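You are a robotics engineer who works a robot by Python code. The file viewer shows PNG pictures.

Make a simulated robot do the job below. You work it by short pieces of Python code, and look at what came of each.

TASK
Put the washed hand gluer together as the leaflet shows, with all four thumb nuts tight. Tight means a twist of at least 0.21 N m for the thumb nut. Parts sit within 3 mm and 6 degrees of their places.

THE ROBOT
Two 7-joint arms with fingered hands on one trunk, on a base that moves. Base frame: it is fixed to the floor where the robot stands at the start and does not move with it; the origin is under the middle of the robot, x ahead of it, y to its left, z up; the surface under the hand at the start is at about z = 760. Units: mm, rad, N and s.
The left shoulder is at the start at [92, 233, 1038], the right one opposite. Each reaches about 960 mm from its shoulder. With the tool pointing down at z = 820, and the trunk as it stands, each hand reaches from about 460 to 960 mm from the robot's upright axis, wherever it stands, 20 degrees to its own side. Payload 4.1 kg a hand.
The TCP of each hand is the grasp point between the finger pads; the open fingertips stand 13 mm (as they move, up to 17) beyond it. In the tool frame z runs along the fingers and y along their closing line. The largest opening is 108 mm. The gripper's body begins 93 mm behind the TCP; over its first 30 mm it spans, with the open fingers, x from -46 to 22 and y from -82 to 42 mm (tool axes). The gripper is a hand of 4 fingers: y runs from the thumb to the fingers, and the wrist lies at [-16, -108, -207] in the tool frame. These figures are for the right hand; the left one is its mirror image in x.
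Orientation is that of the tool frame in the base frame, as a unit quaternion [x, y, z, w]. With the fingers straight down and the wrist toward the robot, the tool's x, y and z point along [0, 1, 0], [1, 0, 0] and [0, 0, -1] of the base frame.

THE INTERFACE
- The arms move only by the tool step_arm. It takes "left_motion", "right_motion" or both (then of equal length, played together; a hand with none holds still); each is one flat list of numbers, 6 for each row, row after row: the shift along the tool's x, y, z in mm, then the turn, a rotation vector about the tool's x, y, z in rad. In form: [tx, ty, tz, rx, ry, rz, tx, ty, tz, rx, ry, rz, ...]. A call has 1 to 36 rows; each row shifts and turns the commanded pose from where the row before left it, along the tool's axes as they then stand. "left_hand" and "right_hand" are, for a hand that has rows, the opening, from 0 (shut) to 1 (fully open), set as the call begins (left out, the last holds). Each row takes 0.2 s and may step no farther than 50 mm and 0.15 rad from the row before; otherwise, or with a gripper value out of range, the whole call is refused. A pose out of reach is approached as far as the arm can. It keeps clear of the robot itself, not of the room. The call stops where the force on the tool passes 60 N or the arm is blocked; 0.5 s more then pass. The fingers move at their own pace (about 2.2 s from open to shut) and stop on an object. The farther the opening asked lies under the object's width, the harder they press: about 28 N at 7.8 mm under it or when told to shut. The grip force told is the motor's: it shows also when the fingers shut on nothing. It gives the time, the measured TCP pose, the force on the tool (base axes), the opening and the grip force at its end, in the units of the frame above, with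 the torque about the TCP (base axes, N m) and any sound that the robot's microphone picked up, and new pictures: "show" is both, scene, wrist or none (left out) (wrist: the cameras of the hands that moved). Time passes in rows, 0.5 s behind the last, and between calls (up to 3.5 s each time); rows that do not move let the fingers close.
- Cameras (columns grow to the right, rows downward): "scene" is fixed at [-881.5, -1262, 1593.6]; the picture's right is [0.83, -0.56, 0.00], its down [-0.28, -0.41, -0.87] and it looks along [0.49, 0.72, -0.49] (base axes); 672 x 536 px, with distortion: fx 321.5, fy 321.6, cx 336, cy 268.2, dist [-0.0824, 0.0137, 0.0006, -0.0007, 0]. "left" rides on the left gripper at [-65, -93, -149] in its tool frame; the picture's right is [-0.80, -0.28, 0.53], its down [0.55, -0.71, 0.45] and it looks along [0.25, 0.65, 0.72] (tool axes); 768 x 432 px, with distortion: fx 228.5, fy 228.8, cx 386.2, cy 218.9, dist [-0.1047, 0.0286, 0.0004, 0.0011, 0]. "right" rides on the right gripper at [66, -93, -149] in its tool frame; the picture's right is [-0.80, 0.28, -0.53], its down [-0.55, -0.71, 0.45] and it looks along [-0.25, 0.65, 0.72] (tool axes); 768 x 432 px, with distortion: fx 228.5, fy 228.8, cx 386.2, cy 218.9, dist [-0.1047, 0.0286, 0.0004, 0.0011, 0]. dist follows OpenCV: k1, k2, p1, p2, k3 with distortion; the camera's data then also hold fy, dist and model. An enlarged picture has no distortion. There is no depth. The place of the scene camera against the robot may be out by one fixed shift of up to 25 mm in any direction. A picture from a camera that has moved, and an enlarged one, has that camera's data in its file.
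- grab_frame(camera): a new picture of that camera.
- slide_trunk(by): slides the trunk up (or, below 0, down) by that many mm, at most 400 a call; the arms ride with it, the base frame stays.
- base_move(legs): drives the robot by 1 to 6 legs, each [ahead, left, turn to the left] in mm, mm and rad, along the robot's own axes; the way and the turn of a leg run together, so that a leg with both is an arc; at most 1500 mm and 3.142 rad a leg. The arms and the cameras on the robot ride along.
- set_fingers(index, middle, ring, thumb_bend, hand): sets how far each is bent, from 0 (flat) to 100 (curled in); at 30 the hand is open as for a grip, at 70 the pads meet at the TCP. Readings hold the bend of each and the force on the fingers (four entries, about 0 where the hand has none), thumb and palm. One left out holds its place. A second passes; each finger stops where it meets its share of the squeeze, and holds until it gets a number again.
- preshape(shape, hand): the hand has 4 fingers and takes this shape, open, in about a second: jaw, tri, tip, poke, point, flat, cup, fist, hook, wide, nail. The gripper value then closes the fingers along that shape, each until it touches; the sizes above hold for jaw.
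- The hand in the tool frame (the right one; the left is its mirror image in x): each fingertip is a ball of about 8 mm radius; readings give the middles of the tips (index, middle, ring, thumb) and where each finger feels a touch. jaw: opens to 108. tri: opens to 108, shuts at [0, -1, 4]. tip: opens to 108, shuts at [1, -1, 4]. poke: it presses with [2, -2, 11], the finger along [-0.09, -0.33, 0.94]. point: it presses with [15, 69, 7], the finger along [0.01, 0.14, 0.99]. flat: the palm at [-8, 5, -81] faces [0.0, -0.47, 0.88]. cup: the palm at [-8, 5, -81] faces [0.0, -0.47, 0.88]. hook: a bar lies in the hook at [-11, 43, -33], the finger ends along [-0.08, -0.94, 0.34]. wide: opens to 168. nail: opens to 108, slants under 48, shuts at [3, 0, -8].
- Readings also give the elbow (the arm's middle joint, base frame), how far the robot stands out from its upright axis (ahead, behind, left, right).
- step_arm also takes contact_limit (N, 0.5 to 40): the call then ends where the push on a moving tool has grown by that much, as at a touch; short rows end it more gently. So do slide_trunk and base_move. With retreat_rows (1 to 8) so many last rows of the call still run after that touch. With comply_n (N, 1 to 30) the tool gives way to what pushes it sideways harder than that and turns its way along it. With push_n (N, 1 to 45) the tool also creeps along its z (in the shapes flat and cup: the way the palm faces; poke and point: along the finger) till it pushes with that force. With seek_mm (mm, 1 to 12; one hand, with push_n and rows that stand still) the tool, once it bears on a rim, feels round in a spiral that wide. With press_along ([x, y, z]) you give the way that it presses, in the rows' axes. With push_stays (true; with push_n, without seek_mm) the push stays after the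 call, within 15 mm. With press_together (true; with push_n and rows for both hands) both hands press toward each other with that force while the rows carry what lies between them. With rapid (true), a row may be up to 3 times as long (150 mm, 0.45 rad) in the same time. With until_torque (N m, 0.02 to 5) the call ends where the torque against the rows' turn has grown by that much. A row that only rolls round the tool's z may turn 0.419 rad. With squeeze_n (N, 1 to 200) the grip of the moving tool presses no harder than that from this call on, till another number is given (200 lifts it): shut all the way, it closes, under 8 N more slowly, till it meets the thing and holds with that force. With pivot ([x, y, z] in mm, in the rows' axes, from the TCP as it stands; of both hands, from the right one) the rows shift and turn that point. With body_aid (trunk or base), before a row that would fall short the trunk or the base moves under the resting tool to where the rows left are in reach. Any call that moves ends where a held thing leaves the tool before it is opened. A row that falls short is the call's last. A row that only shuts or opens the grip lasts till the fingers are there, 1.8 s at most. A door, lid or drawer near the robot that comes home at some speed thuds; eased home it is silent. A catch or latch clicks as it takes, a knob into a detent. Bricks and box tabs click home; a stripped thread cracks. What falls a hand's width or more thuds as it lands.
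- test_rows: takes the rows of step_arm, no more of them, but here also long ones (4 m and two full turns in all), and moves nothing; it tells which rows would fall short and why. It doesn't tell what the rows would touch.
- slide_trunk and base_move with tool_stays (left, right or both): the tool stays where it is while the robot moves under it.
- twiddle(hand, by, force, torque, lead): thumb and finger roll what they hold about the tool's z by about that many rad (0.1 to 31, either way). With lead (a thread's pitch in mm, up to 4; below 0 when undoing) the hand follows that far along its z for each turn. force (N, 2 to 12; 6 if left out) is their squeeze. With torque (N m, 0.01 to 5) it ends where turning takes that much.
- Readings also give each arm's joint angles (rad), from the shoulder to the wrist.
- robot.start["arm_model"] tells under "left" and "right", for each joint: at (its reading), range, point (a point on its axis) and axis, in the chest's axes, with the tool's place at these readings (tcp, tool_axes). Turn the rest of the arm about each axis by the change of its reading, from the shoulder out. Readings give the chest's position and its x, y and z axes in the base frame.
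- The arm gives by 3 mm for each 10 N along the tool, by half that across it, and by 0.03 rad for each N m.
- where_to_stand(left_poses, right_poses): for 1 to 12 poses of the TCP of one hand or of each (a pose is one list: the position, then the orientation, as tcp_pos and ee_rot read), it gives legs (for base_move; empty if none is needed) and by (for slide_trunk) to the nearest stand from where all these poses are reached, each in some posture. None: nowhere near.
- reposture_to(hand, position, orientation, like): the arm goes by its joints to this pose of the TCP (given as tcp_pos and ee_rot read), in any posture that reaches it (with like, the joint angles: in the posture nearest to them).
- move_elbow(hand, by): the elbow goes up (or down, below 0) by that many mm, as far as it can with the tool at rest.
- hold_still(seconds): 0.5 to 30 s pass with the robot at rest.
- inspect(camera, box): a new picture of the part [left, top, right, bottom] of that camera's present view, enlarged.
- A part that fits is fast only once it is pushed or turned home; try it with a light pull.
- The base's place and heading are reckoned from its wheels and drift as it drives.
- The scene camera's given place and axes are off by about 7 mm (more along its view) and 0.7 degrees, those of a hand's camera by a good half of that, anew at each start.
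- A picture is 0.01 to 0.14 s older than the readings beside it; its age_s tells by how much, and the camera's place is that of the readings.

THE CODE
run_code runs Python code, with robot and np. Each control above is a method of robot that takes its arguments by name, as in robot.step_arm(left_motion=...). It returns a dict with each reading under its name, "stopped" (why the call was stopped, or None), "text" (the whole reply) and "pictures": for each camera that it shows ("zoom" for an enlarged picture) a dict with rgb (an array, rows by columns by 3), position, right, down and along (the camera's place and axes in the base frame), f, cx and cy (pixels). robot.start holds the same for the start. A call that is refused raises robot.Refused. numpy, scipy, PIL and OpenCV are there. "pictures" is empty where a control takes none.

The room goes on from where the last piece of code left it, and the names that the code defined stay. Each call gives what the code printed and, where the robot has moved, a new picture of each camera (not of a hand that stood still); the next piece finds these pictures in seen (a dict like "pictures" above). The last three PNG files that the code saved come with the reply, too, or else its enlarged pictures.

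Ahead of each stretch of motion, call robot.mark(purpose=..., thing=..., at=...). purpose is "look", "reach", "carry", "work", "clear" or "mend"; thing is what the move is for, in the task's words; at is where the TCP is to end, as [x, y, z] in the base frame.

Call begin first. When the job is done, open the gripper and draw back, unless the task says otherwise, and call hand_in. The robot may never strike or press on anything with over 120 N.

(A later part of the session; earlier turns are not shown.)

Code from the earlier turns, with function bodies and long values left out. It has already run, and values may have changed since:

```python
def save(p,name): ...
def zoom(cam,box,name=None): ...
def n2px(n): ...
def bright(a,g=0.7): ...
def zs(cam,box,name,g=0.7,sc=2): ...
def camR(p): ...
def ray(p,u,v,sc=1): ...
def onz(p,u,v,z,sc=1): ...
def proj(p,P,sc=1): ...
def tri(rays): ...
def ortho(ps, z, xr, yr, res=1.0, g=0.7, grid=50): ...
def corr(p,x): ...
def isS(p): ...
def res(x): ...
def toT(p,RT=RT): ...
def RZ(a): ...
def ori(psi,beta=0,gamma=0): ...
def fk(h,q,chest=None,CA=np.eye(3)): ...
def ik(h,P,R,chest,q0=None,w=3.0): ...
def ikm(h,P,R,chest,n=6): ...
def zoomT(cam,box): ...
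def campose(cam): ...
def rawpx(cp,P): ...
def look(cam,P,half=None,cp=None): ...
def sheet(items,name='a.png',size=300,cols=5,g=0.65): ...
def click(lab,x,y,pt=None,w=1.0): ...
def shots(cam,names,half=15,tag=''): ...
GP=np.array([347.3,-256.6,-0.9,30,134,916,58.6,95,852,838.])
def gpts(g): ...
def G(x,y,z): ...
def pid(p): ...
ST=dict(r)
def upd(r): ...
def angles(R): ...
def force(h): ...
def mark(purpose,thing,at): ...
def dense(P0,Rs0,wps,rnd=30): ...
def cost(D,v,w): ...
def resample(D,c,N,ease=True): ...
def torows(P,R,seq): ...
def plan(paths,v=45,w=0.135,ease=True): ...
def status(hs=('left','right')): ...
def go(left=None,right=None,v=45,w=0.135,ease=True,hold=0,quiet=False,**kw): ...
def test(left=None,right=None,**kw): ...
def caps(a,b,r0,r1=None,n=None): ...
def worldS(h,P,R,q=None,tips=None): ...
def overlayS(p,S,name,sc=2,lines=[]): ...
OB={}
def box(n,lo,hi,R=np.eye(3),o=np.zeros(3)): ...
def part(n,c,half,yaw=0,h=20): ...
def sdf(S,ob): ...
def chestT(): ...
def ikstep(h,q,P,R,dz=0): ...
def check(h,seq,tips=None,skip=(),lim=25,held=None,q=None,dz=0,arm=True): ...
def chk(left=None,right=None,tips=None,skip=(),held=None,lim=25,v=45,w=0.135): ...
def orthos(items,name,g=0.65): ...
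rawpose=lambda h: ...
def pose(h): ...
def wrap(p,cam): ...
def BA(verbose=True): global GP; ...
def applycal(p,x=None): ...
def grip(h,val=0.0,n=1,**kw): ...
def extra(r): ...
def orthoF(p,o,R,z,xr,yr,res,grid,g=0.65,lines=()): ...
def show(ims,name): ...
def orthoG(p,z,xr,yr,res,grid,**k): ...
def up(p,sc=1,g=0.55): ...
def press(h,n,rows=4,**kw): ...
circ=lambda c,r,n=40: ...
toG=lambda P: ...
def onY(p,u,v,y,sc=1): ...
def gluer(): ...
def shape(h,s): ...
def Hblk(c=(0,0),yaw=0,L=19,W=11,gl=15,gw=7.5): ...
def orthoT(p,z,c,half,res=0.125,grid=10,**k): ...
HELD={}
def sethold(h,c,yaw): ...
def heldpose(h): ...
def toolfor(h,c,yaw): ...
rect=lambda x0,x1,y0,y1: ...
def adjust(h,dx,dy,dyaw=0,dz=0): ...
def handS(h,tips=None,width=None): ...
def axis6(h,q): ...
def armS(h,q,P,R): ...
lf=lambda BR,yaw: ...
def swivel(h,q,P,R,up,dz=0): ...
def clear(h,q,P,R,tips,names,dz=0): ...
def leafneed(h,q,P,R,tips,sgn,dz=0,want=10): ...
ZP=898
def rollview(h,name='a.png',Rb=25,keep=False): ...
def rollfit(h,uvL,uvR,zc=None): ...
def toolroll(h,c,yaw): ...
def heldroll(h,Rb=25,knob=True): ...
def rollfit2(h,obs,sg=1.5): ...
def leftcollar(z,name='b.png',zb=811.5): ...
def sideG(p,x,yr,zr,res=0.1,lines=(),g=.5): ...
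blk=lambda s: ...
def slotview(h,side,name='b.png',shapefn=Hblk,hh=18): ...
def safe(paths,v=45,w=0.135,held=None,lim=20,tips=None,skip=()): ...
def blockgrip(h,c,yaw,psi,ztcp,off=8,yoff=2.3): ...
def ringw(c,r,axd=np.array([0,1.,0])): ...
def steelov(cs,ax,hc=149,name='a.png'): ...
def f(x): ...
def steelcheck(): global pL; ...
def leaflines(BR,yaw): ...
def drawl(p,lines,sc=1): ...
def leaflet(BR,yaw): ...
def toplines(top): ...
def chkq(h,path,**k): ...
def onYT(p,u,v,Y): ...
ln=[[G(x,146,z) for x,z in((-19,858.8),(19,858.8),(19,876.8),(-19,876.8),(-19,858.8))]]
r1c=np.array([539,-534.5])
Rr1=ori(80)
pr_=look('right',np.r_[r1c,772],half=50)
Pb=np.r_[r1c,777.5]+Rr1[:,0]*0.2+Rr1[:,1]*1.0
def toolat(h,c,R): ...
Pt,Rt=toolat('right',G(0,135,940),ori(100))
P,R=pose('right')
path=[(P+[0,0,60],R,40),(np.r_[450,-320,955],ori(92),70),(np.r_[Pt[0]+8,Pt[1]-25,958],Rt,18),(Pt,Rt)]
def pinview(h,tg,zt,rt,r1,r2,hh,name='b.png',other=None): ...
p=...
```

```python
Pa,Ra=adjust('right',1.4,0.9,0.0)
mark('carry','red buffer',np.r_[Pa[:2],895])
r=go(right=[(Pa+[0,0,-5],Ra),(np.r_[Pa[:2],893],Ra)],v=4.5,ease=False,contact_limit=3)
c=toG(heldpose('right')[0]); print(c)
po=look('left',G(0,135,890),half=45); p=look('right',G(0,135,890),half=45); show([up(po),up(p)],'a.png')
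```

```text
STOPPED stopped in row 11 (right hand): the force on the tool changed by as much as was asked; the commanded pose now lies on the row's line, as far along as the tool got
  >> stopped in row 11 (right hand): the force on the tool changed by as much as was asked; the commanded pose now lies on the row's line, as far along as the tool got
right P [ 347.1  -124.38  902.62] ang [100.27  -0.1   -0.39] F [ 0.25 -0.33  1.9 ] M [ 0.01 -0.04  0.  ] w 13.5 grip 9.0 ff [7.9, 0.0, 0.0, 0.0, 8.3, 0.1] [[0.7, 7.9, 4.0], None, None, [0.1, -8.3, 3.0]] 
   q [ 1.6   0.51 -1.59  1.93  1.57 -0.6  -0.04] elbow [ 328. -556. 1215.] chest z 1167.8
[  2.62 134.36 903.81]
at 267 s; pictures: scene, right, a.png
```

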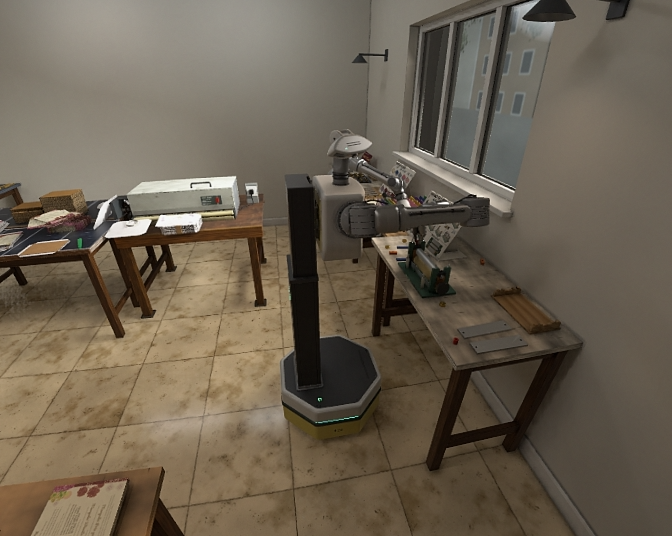

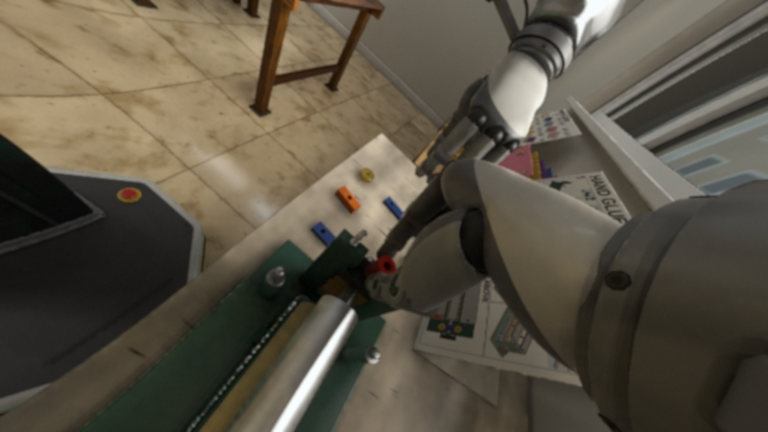

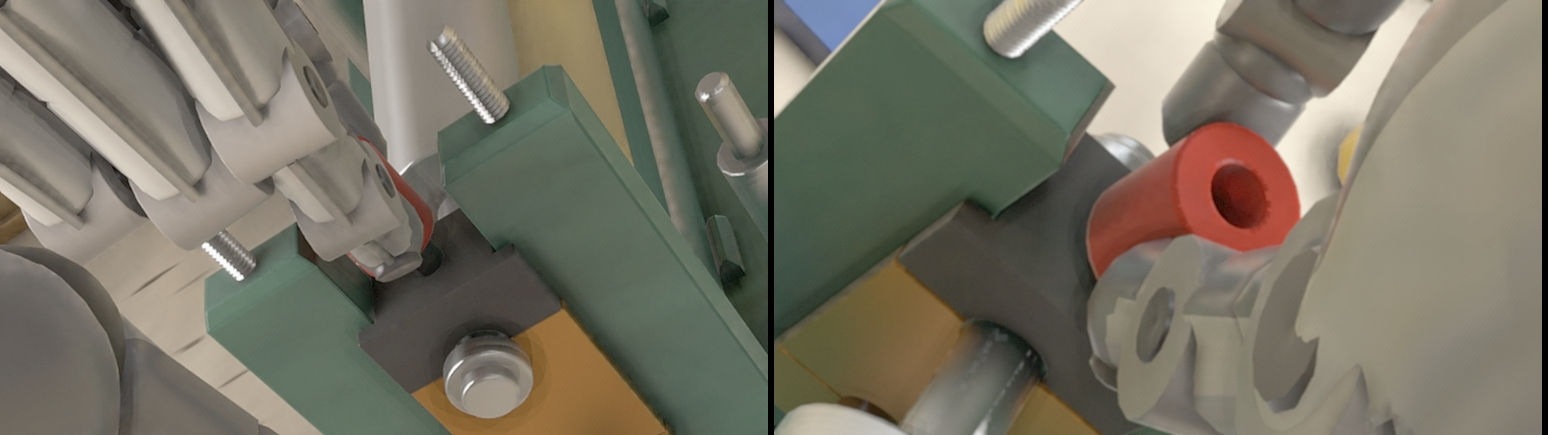

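```python
c,Rb=heldpose('right'); cg=toG(c); cb=toG(c-Rb[:,2]*18.8)
p=look('right',G(-8,135,895),half=52)
show([orthoG(p,cg[2],(-18,18),(117,153),0.08,5,g=.6,lines=[circ(cg,9),circ(cg,4)]),orthoG(p,cb[2],(-18,18),(117,153),0.08,5,g=.6,lines=[circ(cb,9)]),orthoG(p,ZP,(-46,-10),(117,153),0.08,5,g=.6,lines=[circ((-30,135),3),rect(-41,-17,130.3,139.7)]),orthoG(p,876.8,(-26,10),(117,153),0.08,5,g=.6,lines=[Hblk((0,135),0)])],'a.png')
```

```text
at 267 s; pictures: a.png
```

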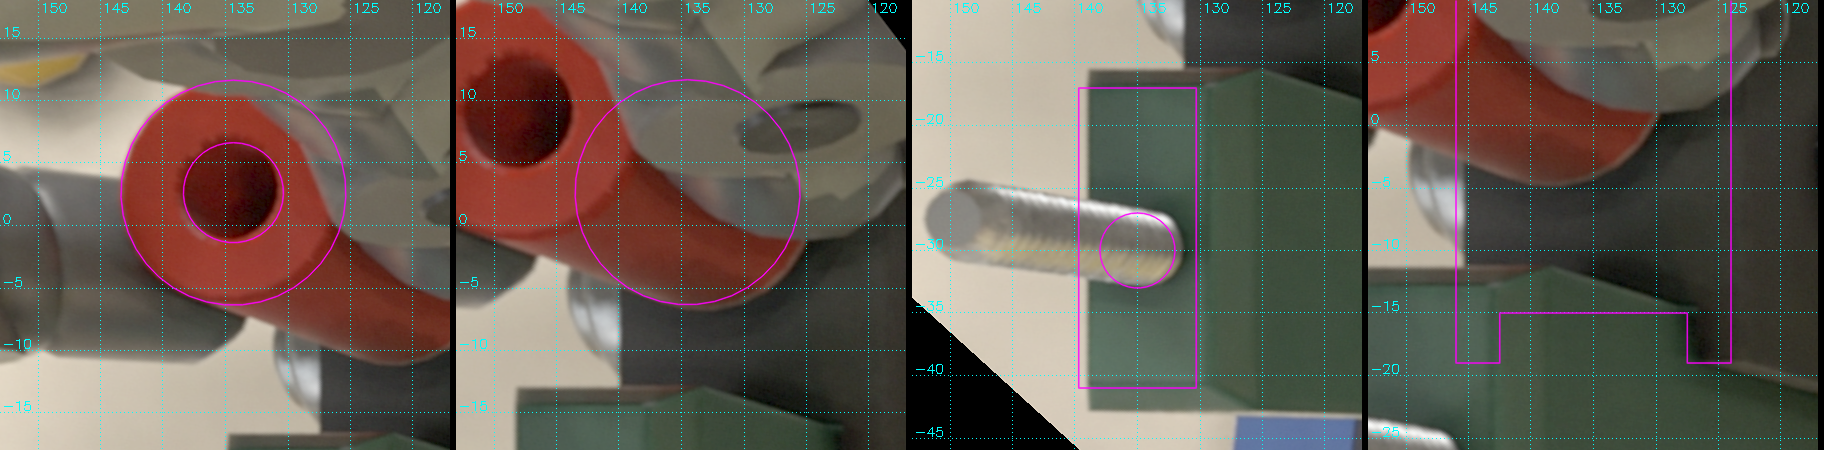

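```python
Pa,Ra=adjust('right',-2.4,0.6,0.0)
mark('carry','red buffer',np.r_[Pa[:2],895])
r=go(right=[(Pa+[0,0,0.8],Ra),(np.r_[Pa[:2],892.5],Ra)],v=1.8,ease=False,contact_limit=3)
c=toG(heldpose('right')[0]); print(c)
po=look('left',G(0,135,890),half=45); p=look('right',G(0,135,890),half=45); show([up(po),up(p)],'a.png')
```

```text
STOPPED stopped in row 7 (right hand): the force on the tool changed by as much as was asked; the commanded pose now lies on the row's line, as far along as the tool got
  >> stopped in row 7 (right hand): the force on the tool changed by as much as was asked; the commanded pose now lies on the row's line, as far along as the tool got
right P [ 343.8  -122.81  895.71] ang [100.3   -0.06  -0.46] F [-0.36 -1.23  1.3 ] M [ 0.02 -0.01  0.02] w 13.5 grip 8.7 ff [8.0, 0.0, 0.0, 0.1, 8.3, 0.0] [[0.9, 7.7, 4.2], None, None, [-0.4, -6.9, 3.5]] 
   q [ 1.59  0.5  -1.6   1.93  1.54 -0.59 -0.03] elbow [ 329. -553. 1210.] chest z 1167.8
[ -0.69 135.92 896.9 ]
at 269 s; pictures: scene, right, a.png
```

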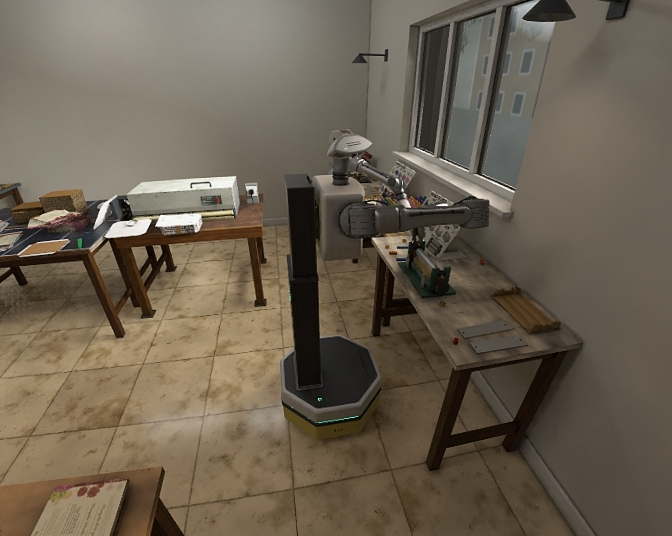

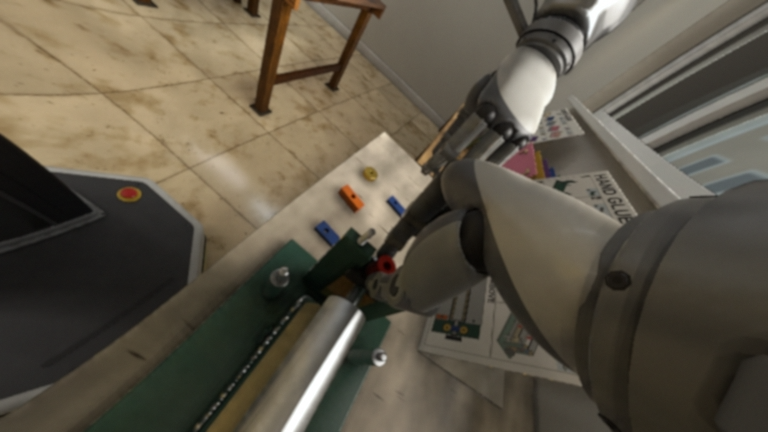

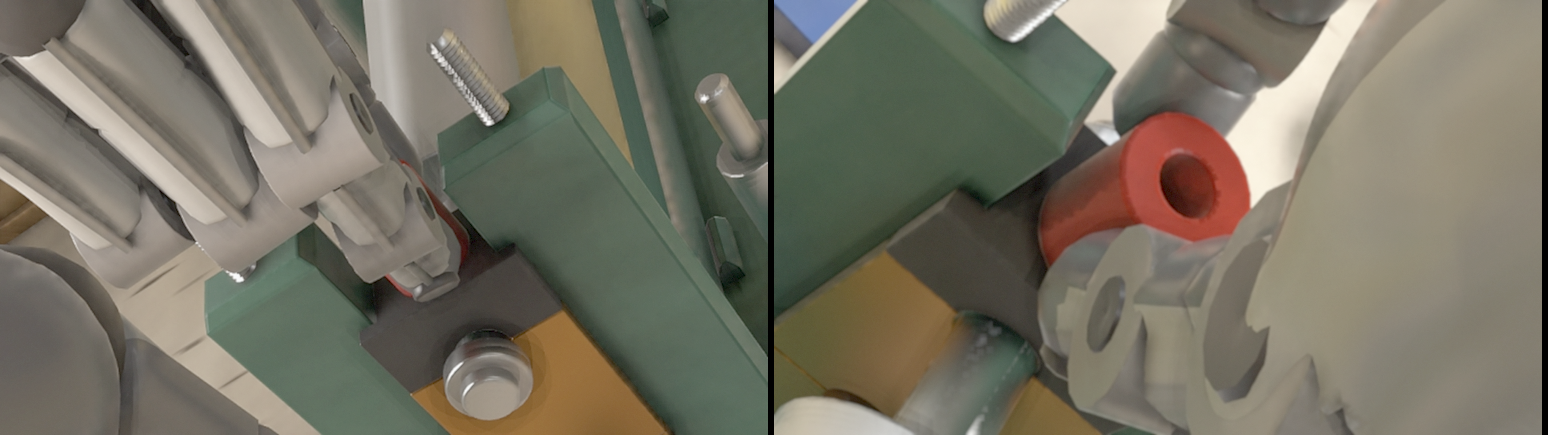

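```python
mark('clear','red buffer',pose('right')[0])
r=grip('right',0.28); HELD.pop('right',None)
P,R=pose('right')
r2c=np.array([266,-709]); Rr2=ori(80)
path=[(P+[0,0,55],R,22),(np.r_[345,-420,962],ori(90),70),(np.r_[r2c+[8,15],870],Rr2,40),(np.r_[r2c,812],Rr2)]
if safe({'right':path},lim=25):
    mark('reach','red buffer',np.r_[r2c,812])
    go(right=path)
    p=look('left',G(-5,146,880),half=45)
    pr_=look('right',np.r_[r2c,772],half=50)
    show([up(p),orthoT(pr_,778.7,r2c,22,0.1,10,g=.6,lines=[circ(r2c,9),circ(r2c,4)]),up(pr_)],'a.png')
```

```text
right P [ 343.85 -122.69  895.3 ] ang [100.3   -0.05  -0.45] F [ 0.28  0.11 -0.1 ] M [ 0.02 -0.01  0.01] w 30.1 grip 0.0 ff [0.0, 0.1, 0.0, 0.0, 0.0, 0.0]  
   q [ 1.59  0.5  -1.6   1.93  1.54 -0.59 -0.03] elbow [ 331. -554. 1212.] chest z 1167.8
   tips [[0.1, 23.5, 5.2], [-8.8, -4.7, -52.3], [-26.5, -6.8, -60.0], [-0.9, -23.0, 3.3]]
right rows 18 ik err 0.5 end q [ 0.97  1.73 -1.51  2.06  2.31 -0.67 -1.41] 
   near: {'postFL': (11.2, 0, (0, 24, 7)), 'studFL': (20.4, 0, (0, 24, 7)), 'postBL': (12.4, 0, (-1, -23, 5)), 'studBL': (14.4, 0, (-27, 6, -29)), 'steel': (21.8, 0, (-1, -23, 5)), 'red2': (21.9, 17, (0, 24, 7))}
right P [ 262.76 -710.55  812.58] ang [79.91 -0.13  0.18] F [ 1.15 -0.17 -0.1 ] M [-0.01 -0.    0.01] w 30.1 grip 0.0 ff [0.0, 0.0, 0.0, 0.1, 0.0, 0.0]  
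   q [ 1.09  1.75 -1.62  2.09  2.31 -0.65 -1.4 ] elbow [  10. -884. 1251.] chest z 1163.5
at 275 s; pictures: scene, right, a.png
```

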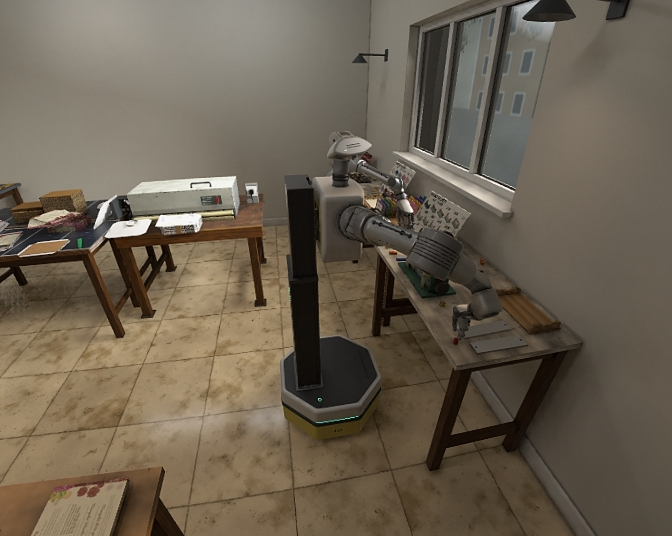

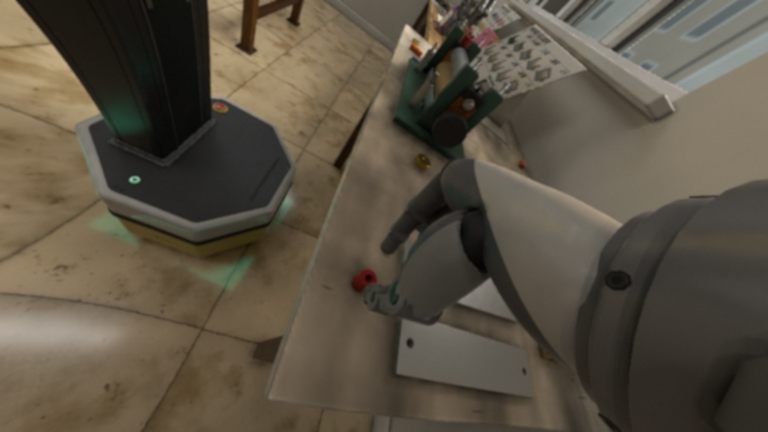

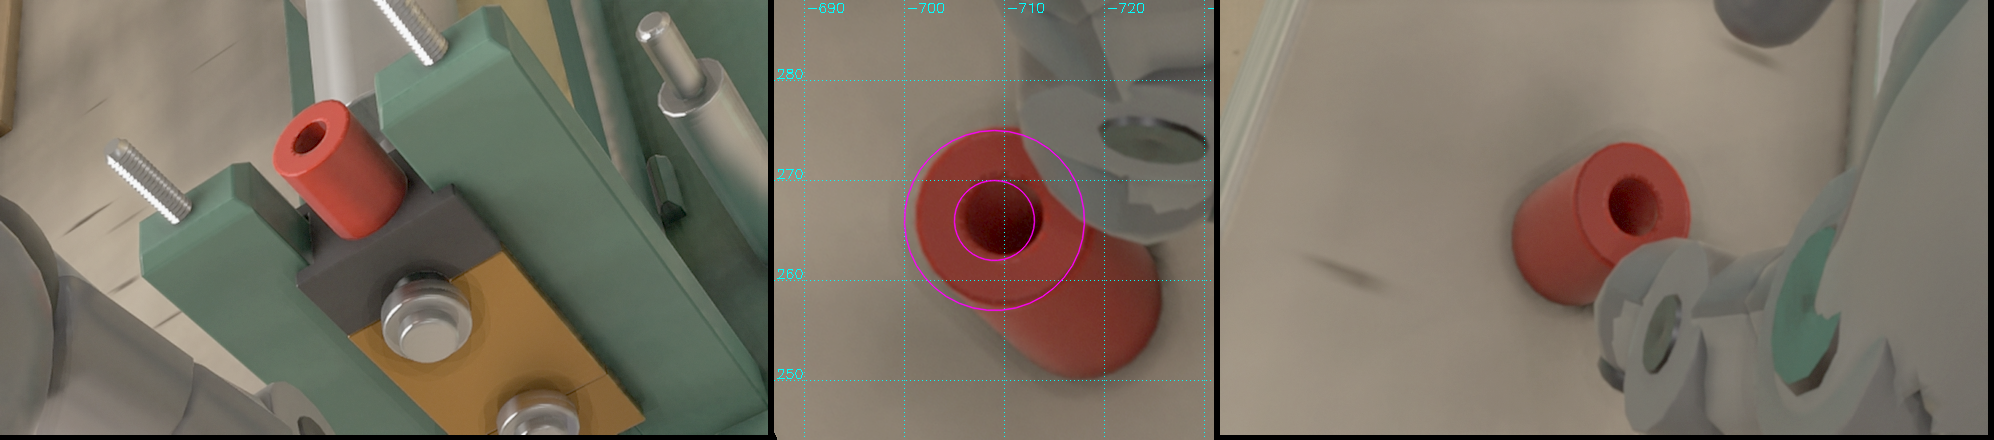

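```python
PL0=[look('right',np.array([x,y,766.]),half=45) for x,y in((328.2,-752.5),(520.6,-754.3))]
r2c=np.array([266.5,-709.8]); Pb=np.r_[r2c,777.5]-Rr2[:,0]*0.3+Rr2[:,1]*0.3
mark('reach','red buffer',Pb)
go(right=[(Pb+[0,0,20],Rr2,5),(Pb,Rr2)],v=11)
r=grip('right',0.0,n=1,squeeze_n=9)
p=look('right',np.r_[r2c,772],half=45)
show([orthoT(p,778.7,r2c,22,0.1,10,g=.6,lines=[circ(r2c,9),circ(r2c,4)]),up(p)]+[orthoT(q_,766.3,c,35,0.16,10,lines=[circ(c,4.5)]) for q_,c in zip(PL0,((328.2,-752.5),(520.6,-754.3)))],'a.png')
```

```text
right P [ 266.49 -708.27  777.04] ang [79.93  0.01  0.13] F [-0.84  0.19  0.9 ] M [ 0.01 -0.03  0.01] w 30.1 grip 0.0 ff [0.0, 0.1, 0.0, 0.1, 0.1, 0.0]  
   q [ 1.03  1.68 -1.63  2.04  2.31 -0.6  -1.44] elbow [  29. -885. 1228.] chest z 1163.5
right P [ 266.75 -708.43  777.25] ang [79.92 -0.02  0.14] F [0.55 0.77 0.3 ] M [ 0.02 -0.02 -0.02] w 11.5 grip 9.3 ff [8.7, 0.0, 0.0, 0.1, 8.7, 0.0] [[-0.4, 6.3, 4.1], None, None, [0.2, -10.1, 2.9]] 
   q [ 1.03  1.68 -1.63  2.04  2.31 -0.6  -1.44] elbow [  31. -885. 1230.] chest z 1163.5
   tips [[0.7, 11.0, 3.7], [-9.3, -2.2, -56.9], [-27.1, -7.4, -65.3], [0.3, -15.8, 2.4]]
at 278 s; pictures: scene, right
```

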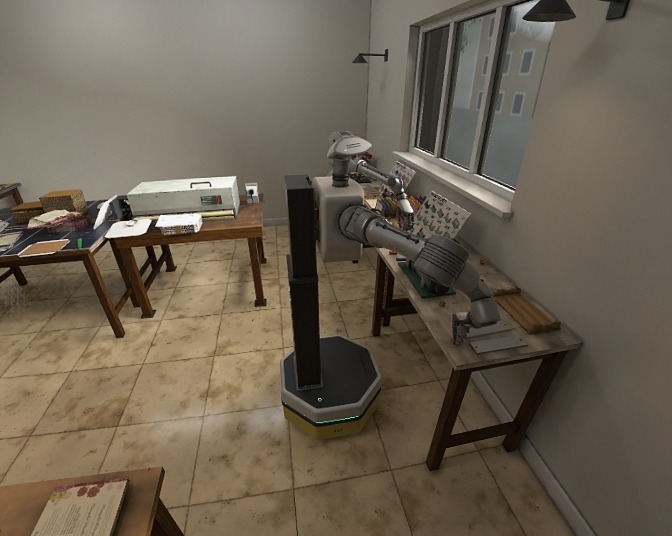

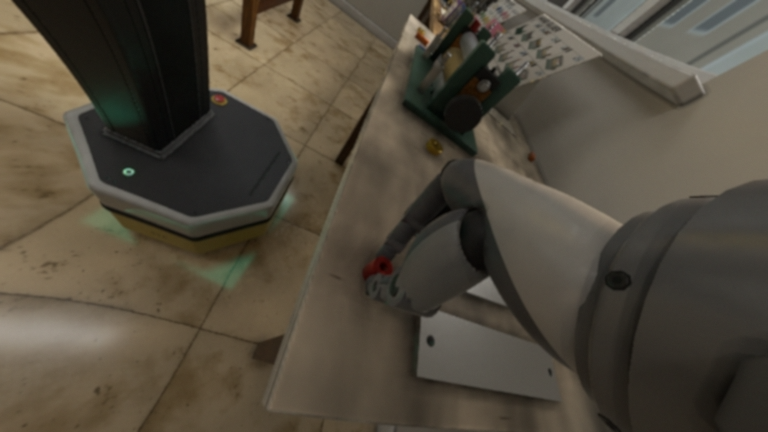

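View /workdir/runs/start0/a.png

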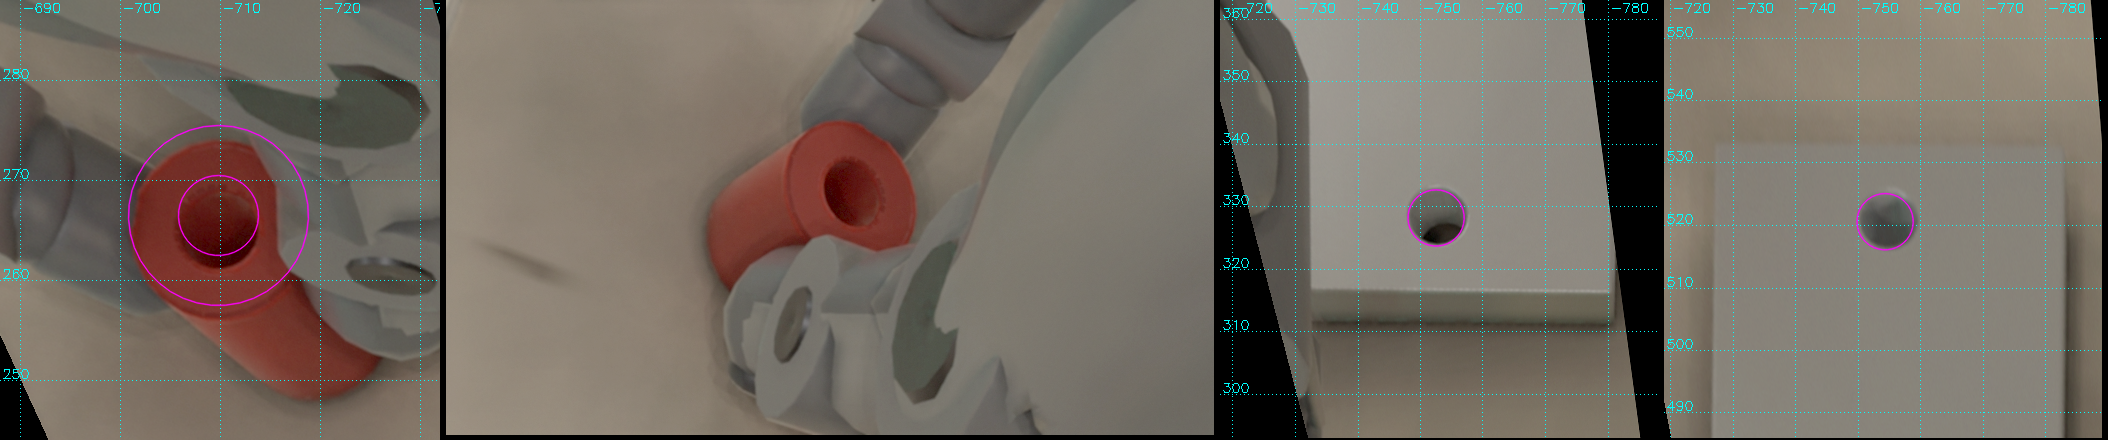

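```python
sethold('right',(265.2,-709.9,778.7),0); OB.pop('red2',None)
Pt,Rt=toolat('right',G(0,-135,908),ori(100))
P,R=pose('right')
path=[(P+[5,10,70],R,45),(np.r_[Pt[0]-8,Pt[1]-70,962],Rt,45),(np.r_[Pt[0],Pt[1],956],Rt,18),(Pt,Rt)]
def bufview(side):
    y=135*side; c,Rb=heldpose('right'); cg=toG(c); cb=toG(c-Rb[:,2]*19); print('held',cg,cb); yr=(y-18,y+18)
    p=look('right',G(-8,y,895),half=52)
    show([orthoG(p,cg[2],(-18,18),yr,0.08,5,g=.6,lines=[circ(cg,9),circ(cg,4)]),orthoG(p,cb[2],(-18,18),yr,0.08,5,g=.6,lines=[circ(cb,9)]),orthoG(p,ZP,(-46,-10),yr,0.08,5,g=.6,lines=[circ((-30,y),3),rect(-41,-17,y-4.7,y+4.7)]),orthoG(p,876.8,(-26,10),yr,0.08,5,g=.6,lines=[Hblk((0,y),0)])],'b.png')
if safe({'right':path},lim=25):
    mark('carry','red buffer',Pt)
    go(right=path,v=40)
    bufview(-1)
```

```text
held at [ 1.27 -1.73 -1.45]
right rows 12 ik err 0.3 end q [ 1.39  1.15 -1.46  2.21  1.88 -0.75 -0.59] 
   near: {'table': (18.5, 0, (1, 11, 5)), 'postFR': (7.0, 11, (1, 11, 5)), 'studFR': (18.5, 11, (1, 15, -1)), 'postBR': (5.9, 11, (0, -16, 4)), 'studBR': (11.1, 11, (-27, -3, -31)), 'steel': (24.6, 11, (1, 11, 5))}
right P [ 346.06 -391.81  907.78] ang [100.12  -0.16  -0.23] F [-0.05 -0.13  0.  ] M [ 0.03  0.   -0.02] w 11.3 grip 9.0 ff [8.9, 0.1, 0.0, 0.0, 8.8, 0.1] [[0.2, 6.6, 3.4], None, None, [0.0, -10.2, 2.7]] 
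   q [ 1.5   1.16 -1.57  2.23  1.93 -0.68 -0.62] elbow [ 220. -779. 1241.] chest z 1160.4
held [   0.78 -136.23  909.22] [   0.81 -136.1   890.22]
at 282 s; pictures: scene, right, b.png
```

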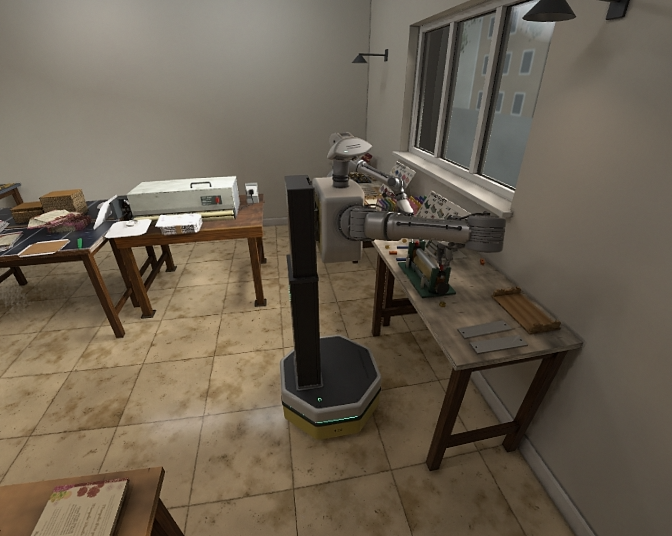

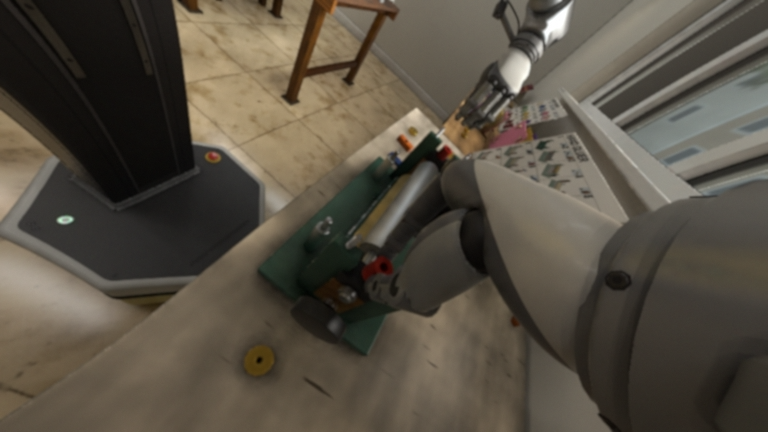

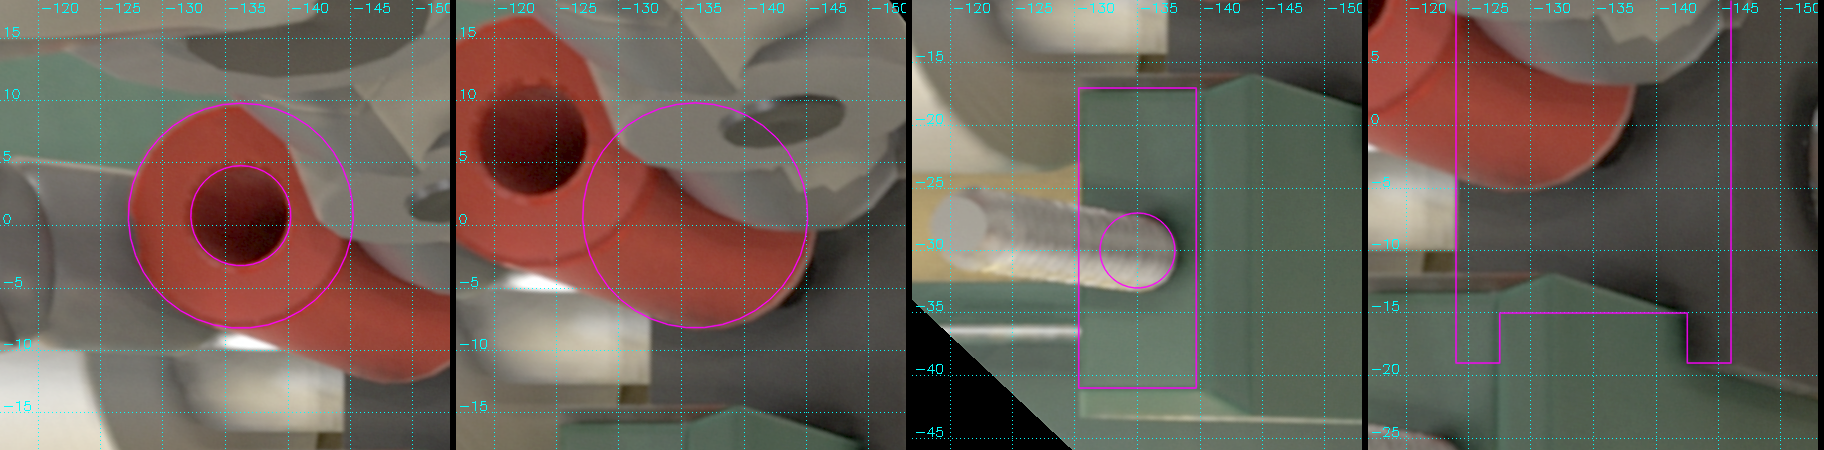

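```python
Pa,Ra=adjust('right',-0.9,1.5,0.0)
mark('carry','red buffer',np.r_[Pa[:2],895])
r=go(right=[(Pa+[0,0,-1.5],Ra),(np.r_[Pa[:2],892.5],Ra)],v=2.2,ease=False,contact_limit=3)
c=toG(heldpose('right')[0]); print(c)
if c[2]<898.5:
    mark('clear','red buffer',pose('right')[0])
    r=grip('right',0.28); HELD.pop('right',None)
p=look('right',G(0,-135,890),half=45); show([up(p)],'b.png')
```

```text
STOPPED stopped in row 8 (right hand): the force on the tool changed by as much as was asked; the commanded pose now lies on the row's line, as far along as the tool got
  >> stopped in row 8 (right hand): the force on the tool changed by as much as was asked; the commanded pose now lies on the row's line, as far along as the tool got
right P [ 344.82 -390.82  895.47] ang [100.11  -0.1   -0.26] F [0.61 0.36 2.4 ] M [ 0.01  0.   -0.02] w 10.0 grip 8.8 ff [8.9, 0.0, 0.0, 0.1, 9.0, 0.1] [[0.4, 5.7, 5.0], None, None, [0.1, -9.7, 3.4]] 
   q [ 1.48  1.15 -1.58  2.23  1.9  -0.67 -0.61] elbow [ 223. -777. 1235.] chest z 1160.4
[  -0.46 -135.24  896.91]
right P [ 344.78 -390.81  895.22] ang [100.16  -0.11  -0.25] F [-0.71  0.68 -0.3 ] M [ 0.02 -0.02 -0.01] w 32.8 grip 0.1 ff [0.0, 0.1, 0.1, 0.0, 0.0, 0.0]  
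   q [ 1.48  1.15 -1.58  2.23  1.9  -0.67 -0.61] elbow [ 220. -775. 1232.] chest z 1160.4
   tips [[-0.7, 23.2, 4.3], [-9.1, -4.5, -52.9], [-27.1, -7.7, -59.9], [-0.4, -23.7, 3.8]]
at 286 s; pictures: scene, right, b.png
```

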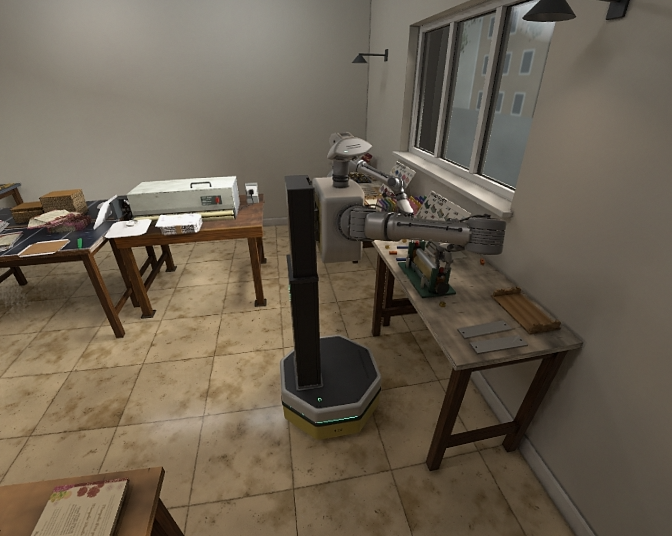

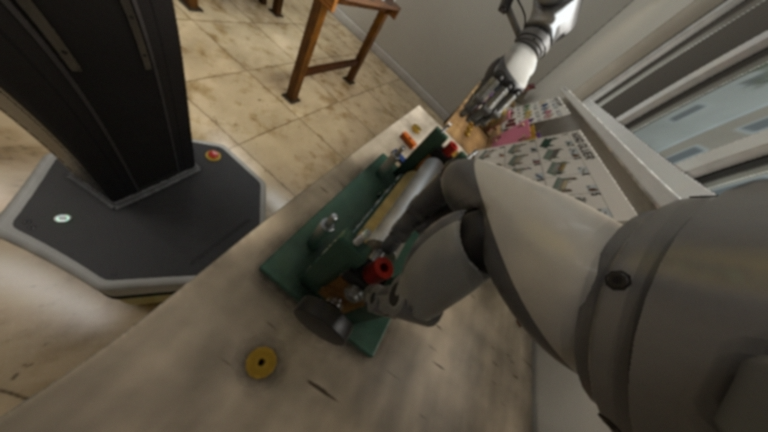

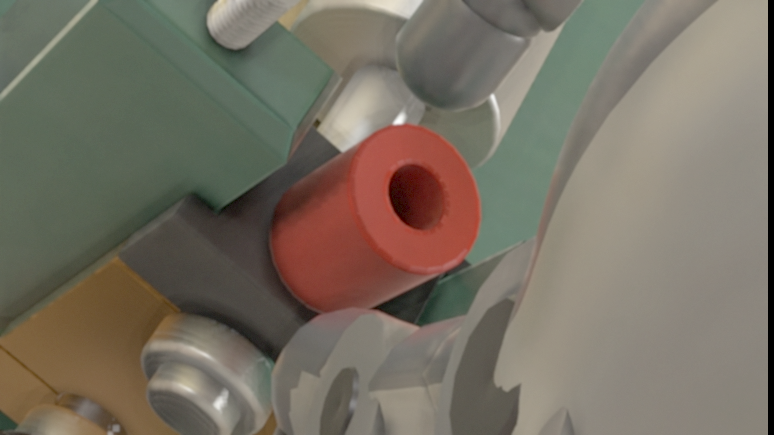

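```python
def brshape(c,yaw,L=44,W=10):
    R_=RZ(yaw); f=lambda x,y:tuple((R_@[x,y,0])[:2]+np.array(c[:2]))
    return [[f(L,W),f(L,-W),f(-L,-W),f(-L,W),f(L,W)],circ(f(30,0),3.5),circ(f(-30,0),3.5)]
b1=((340.3+399.6)/2,(88.7+79.6)/2); b2=(314.3,-55.4)
pa=look('left',np.r_[b1,765],half=70); pb=look('left',np.r_[b2,765],half=70)
show([orthoT(pa,767.5,b1,(52,25),0.12,10,g=.7,lines=brshape(b1,-8.7)),orthoT(pb,767.5,b2,(52,25),0.12,10,g=.7,lines=brshape(b2,-5)),up(pb)],'b.png')
for s in(1,-1):
    for n,z in(('g',815),('s',859)): box('col'+n+('L' if s>0 else 'R'),(-9,min(s*146,s*160),z-9),(9,max(s*146,s*160),z+9),RZ(GP[2]),G(0,0,0)*[1,1,0])
    box('blk'+('L' if s>0 else 'R'),(-19,s*135-11,790),(19,s*135+11,877),RZ(GP[2]),G(0,0,0)*[1,1,0])
    box('buf'+('L' if s>0 else 'R'),(-9,s*135-9,877),(9,s*135+9,897),RZ(GP[2]),G(0,0,0)*[1,1,0])
tipB=[[9,22,4.3],[-9.5,22,4.3],[-28,22,0],[-1,-23,2.8]]
for dx in(-28,-20,-10,0):
    Rb_=ori(-95,0,-2); Pb=np.r_[b2,774]+Rb_[:,0]*dx+Rb_[:,1]*1
    print(dx,chkq('left',[(Pb+[0,25,100],Rb_),(Pb+[0,0,20],Rb_),(Pb,Rb_)],tips=tipB,lim=15,skip=('table','br2')))
```

```text
-28 left rows 7 ik err 0.3 end q [ 0.77  1.32 -1.21  2.27  1.64 -0.73 -0.77]     near: {'postFL': (6.9, 6, (32, 43, -39)), 'colsL': (10.1, 5, (34, 35, -63)), 'blkL': (8.0, 6, (32, 43, -39)), 'gbase': (6.0, 6, (10, 31, -6)), 'studFL': (10.9, 6, (32, 43, -39)), 'colgL': (11.3, 6, (32, 41, -47))} 
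-20 left rows 7 ik err 0.3 end q [ 0.78  1.31 -1.2   2.24  1.66 -0.74 -0.78]     near: {'postFL': (6.3, 6, (32, 43, -39)), 'colgL': (3.3, 6, (32, 41, -47)), 'colsL': (2.6, 5, (34, 35, -63)), 'blkL': (3.1, 6, (32, 43, -39)), 'gbase': (5.5, 6, (10, 31, -6)), 'studFL': (10.6, 6, (32, 43, -39))} 
-10 left rows 7 ik err 0.3 end q [ 0.79  1.29 -1.2   2.21  1.68 -0.75 -0.79]     near: {'postFL': (5.6, 6, (32, 43, -39)), 'colgL': (-6.7, 6, (32, 41, -47)), 'colsL': (-4.5, 5, (34, 35, -63)), 'blkL': (1.5, 6, (32, 43, -39)), 'gbase': (4.9, 6, (10, 31, -6)), 'studFL': (10.2, 6, (11, 44, -34))} 
0 left rows 7 ik err 0.3 end q [ 0.8   1.27 -1.19  2.18  1.7  -0.76 -0.81]     near: {'colsL': (-5.8, 4, (32, 43, -39)), 'postFL': (5.3, 6, (11, 44, -34)), 'colgL': (-13.4, 6, (32, 43, -39)), 'blkL': (0.6, 6, (32, 43, -39)), 'gbase': (4.3, 6, (10, 31, -6)), 'studFL': (9.5, 6, (11, 44, -34)), 'postBL': (14.1, 6, (32, 43, -39))}
at 286 s; pictures: b.png
```

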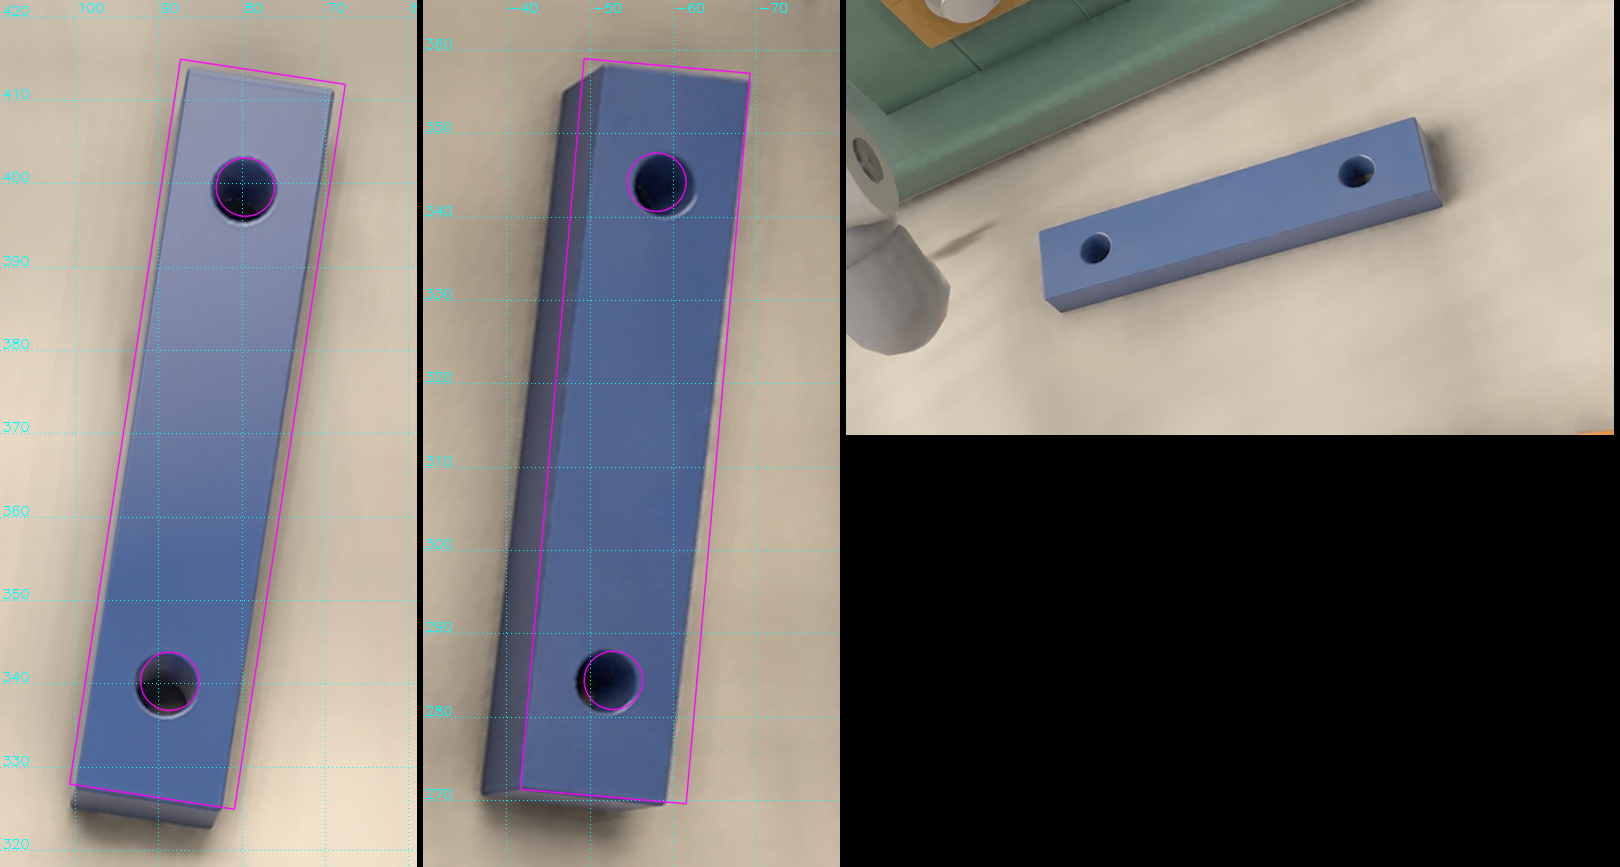

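```python
def brshape(c,yaw,L=43,W=8.8):
    R_=RZ(yaw); f=lambda x,y:tuple((R_@[x,y,0])[:2]+np.array(c[:2]))
    return [[f(L,W),f(L,-W),f(-L,-W),f(-L,W),f(L,W)],circ(f(30,0),3.8),circ(f(-30,0),3.8)]
b1=np.array([369.5,84.4]); Rb1=ori(-98.8,0,-2); Pb1=np.r_[b1,774]-Rb1[:,0]*3+Rb1[:,1]*1.2
P,R=pose('right')
pr=[(P+[0,0,52],R,20),(np.r_[335,-500,945],ori(82),40),(np.r_[326,-550,860],ori(70))]
pl=[(Pb1+[0,0,60],Rb1,25),(Pb1+[0,0,14],Rb1)]
if safe({'left':pl,'right':pr},lim=20):
    mark('reach','blue bridge',Pb1+[0,0,14])
    go(left=pl,right=pr,left_hand=0.28)
    p=look('left',np.r_[b1,765],half=70)
    show([orthoT(p,767.5,b1,(52,25),0.12,10,g=.7,lines=brshape(b1,-8.8)),up(p)],'b.png')
```

```text
left rows 8 ik err 0.3 end q [ 0.78  1.36 -1.05  1.81  2.11 -1.06 -1.38] 
   near: {'br1': (11.0, 7, (2, -25, 5)), 'table': (13.3, 7, (2, -25, 5))}
right rows 8 ik err 0.3 end q [ 1.27  1.56 -1.67  2.35  1.56 -0.46 -0.29] 
   near: {'postFR': (14.0, 0, (-1, 23, 6)), 'postBR': (10.0, 0, (0, -24, 5)), 'studBR': (13.5, 0, (-27, -3, -31)), 'steel': (19.7, 0, (-1, 23, 6)), 'blkR': (19.6, 0, (0, -24, 5)), 'bufR': (5.1, 0, (0, -24, 5))}
left P [366.55  82.11 788.54] ang [-98.88  -0.1   -1.74] F [ 1.34 -0.63  0.1 ] M [-0.01 -0.01 -0.02] w 30.5 grip 0.0 ff [0.1, 0.0, 0.0, 0.0, 0.0, 0.0]  
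   q [ 0.8   1.37 -1.08  1.82  2.13 -1.04 -1.38] elbow [ 104.  305. 1135.] chest z 1160.8
right P [ 326.02 -550.47  860.58] ang [69.8  -0.01  0.22] F [ 0.22 -0.02 -0.1 ] M [-0.01 -0.03  0.02] w 32.8 grip 0.1 ff [0.1, 0.0, 0.0, 0.0, 0.0, 0.0]  
   q [ 1.31  1.56 -1.73  2.37  1.51 -0.44 -0.24] elbow [  89. -863. 1241.] chest z 1160.8
at 288 s; pictures: scene, right, left, b.png
```

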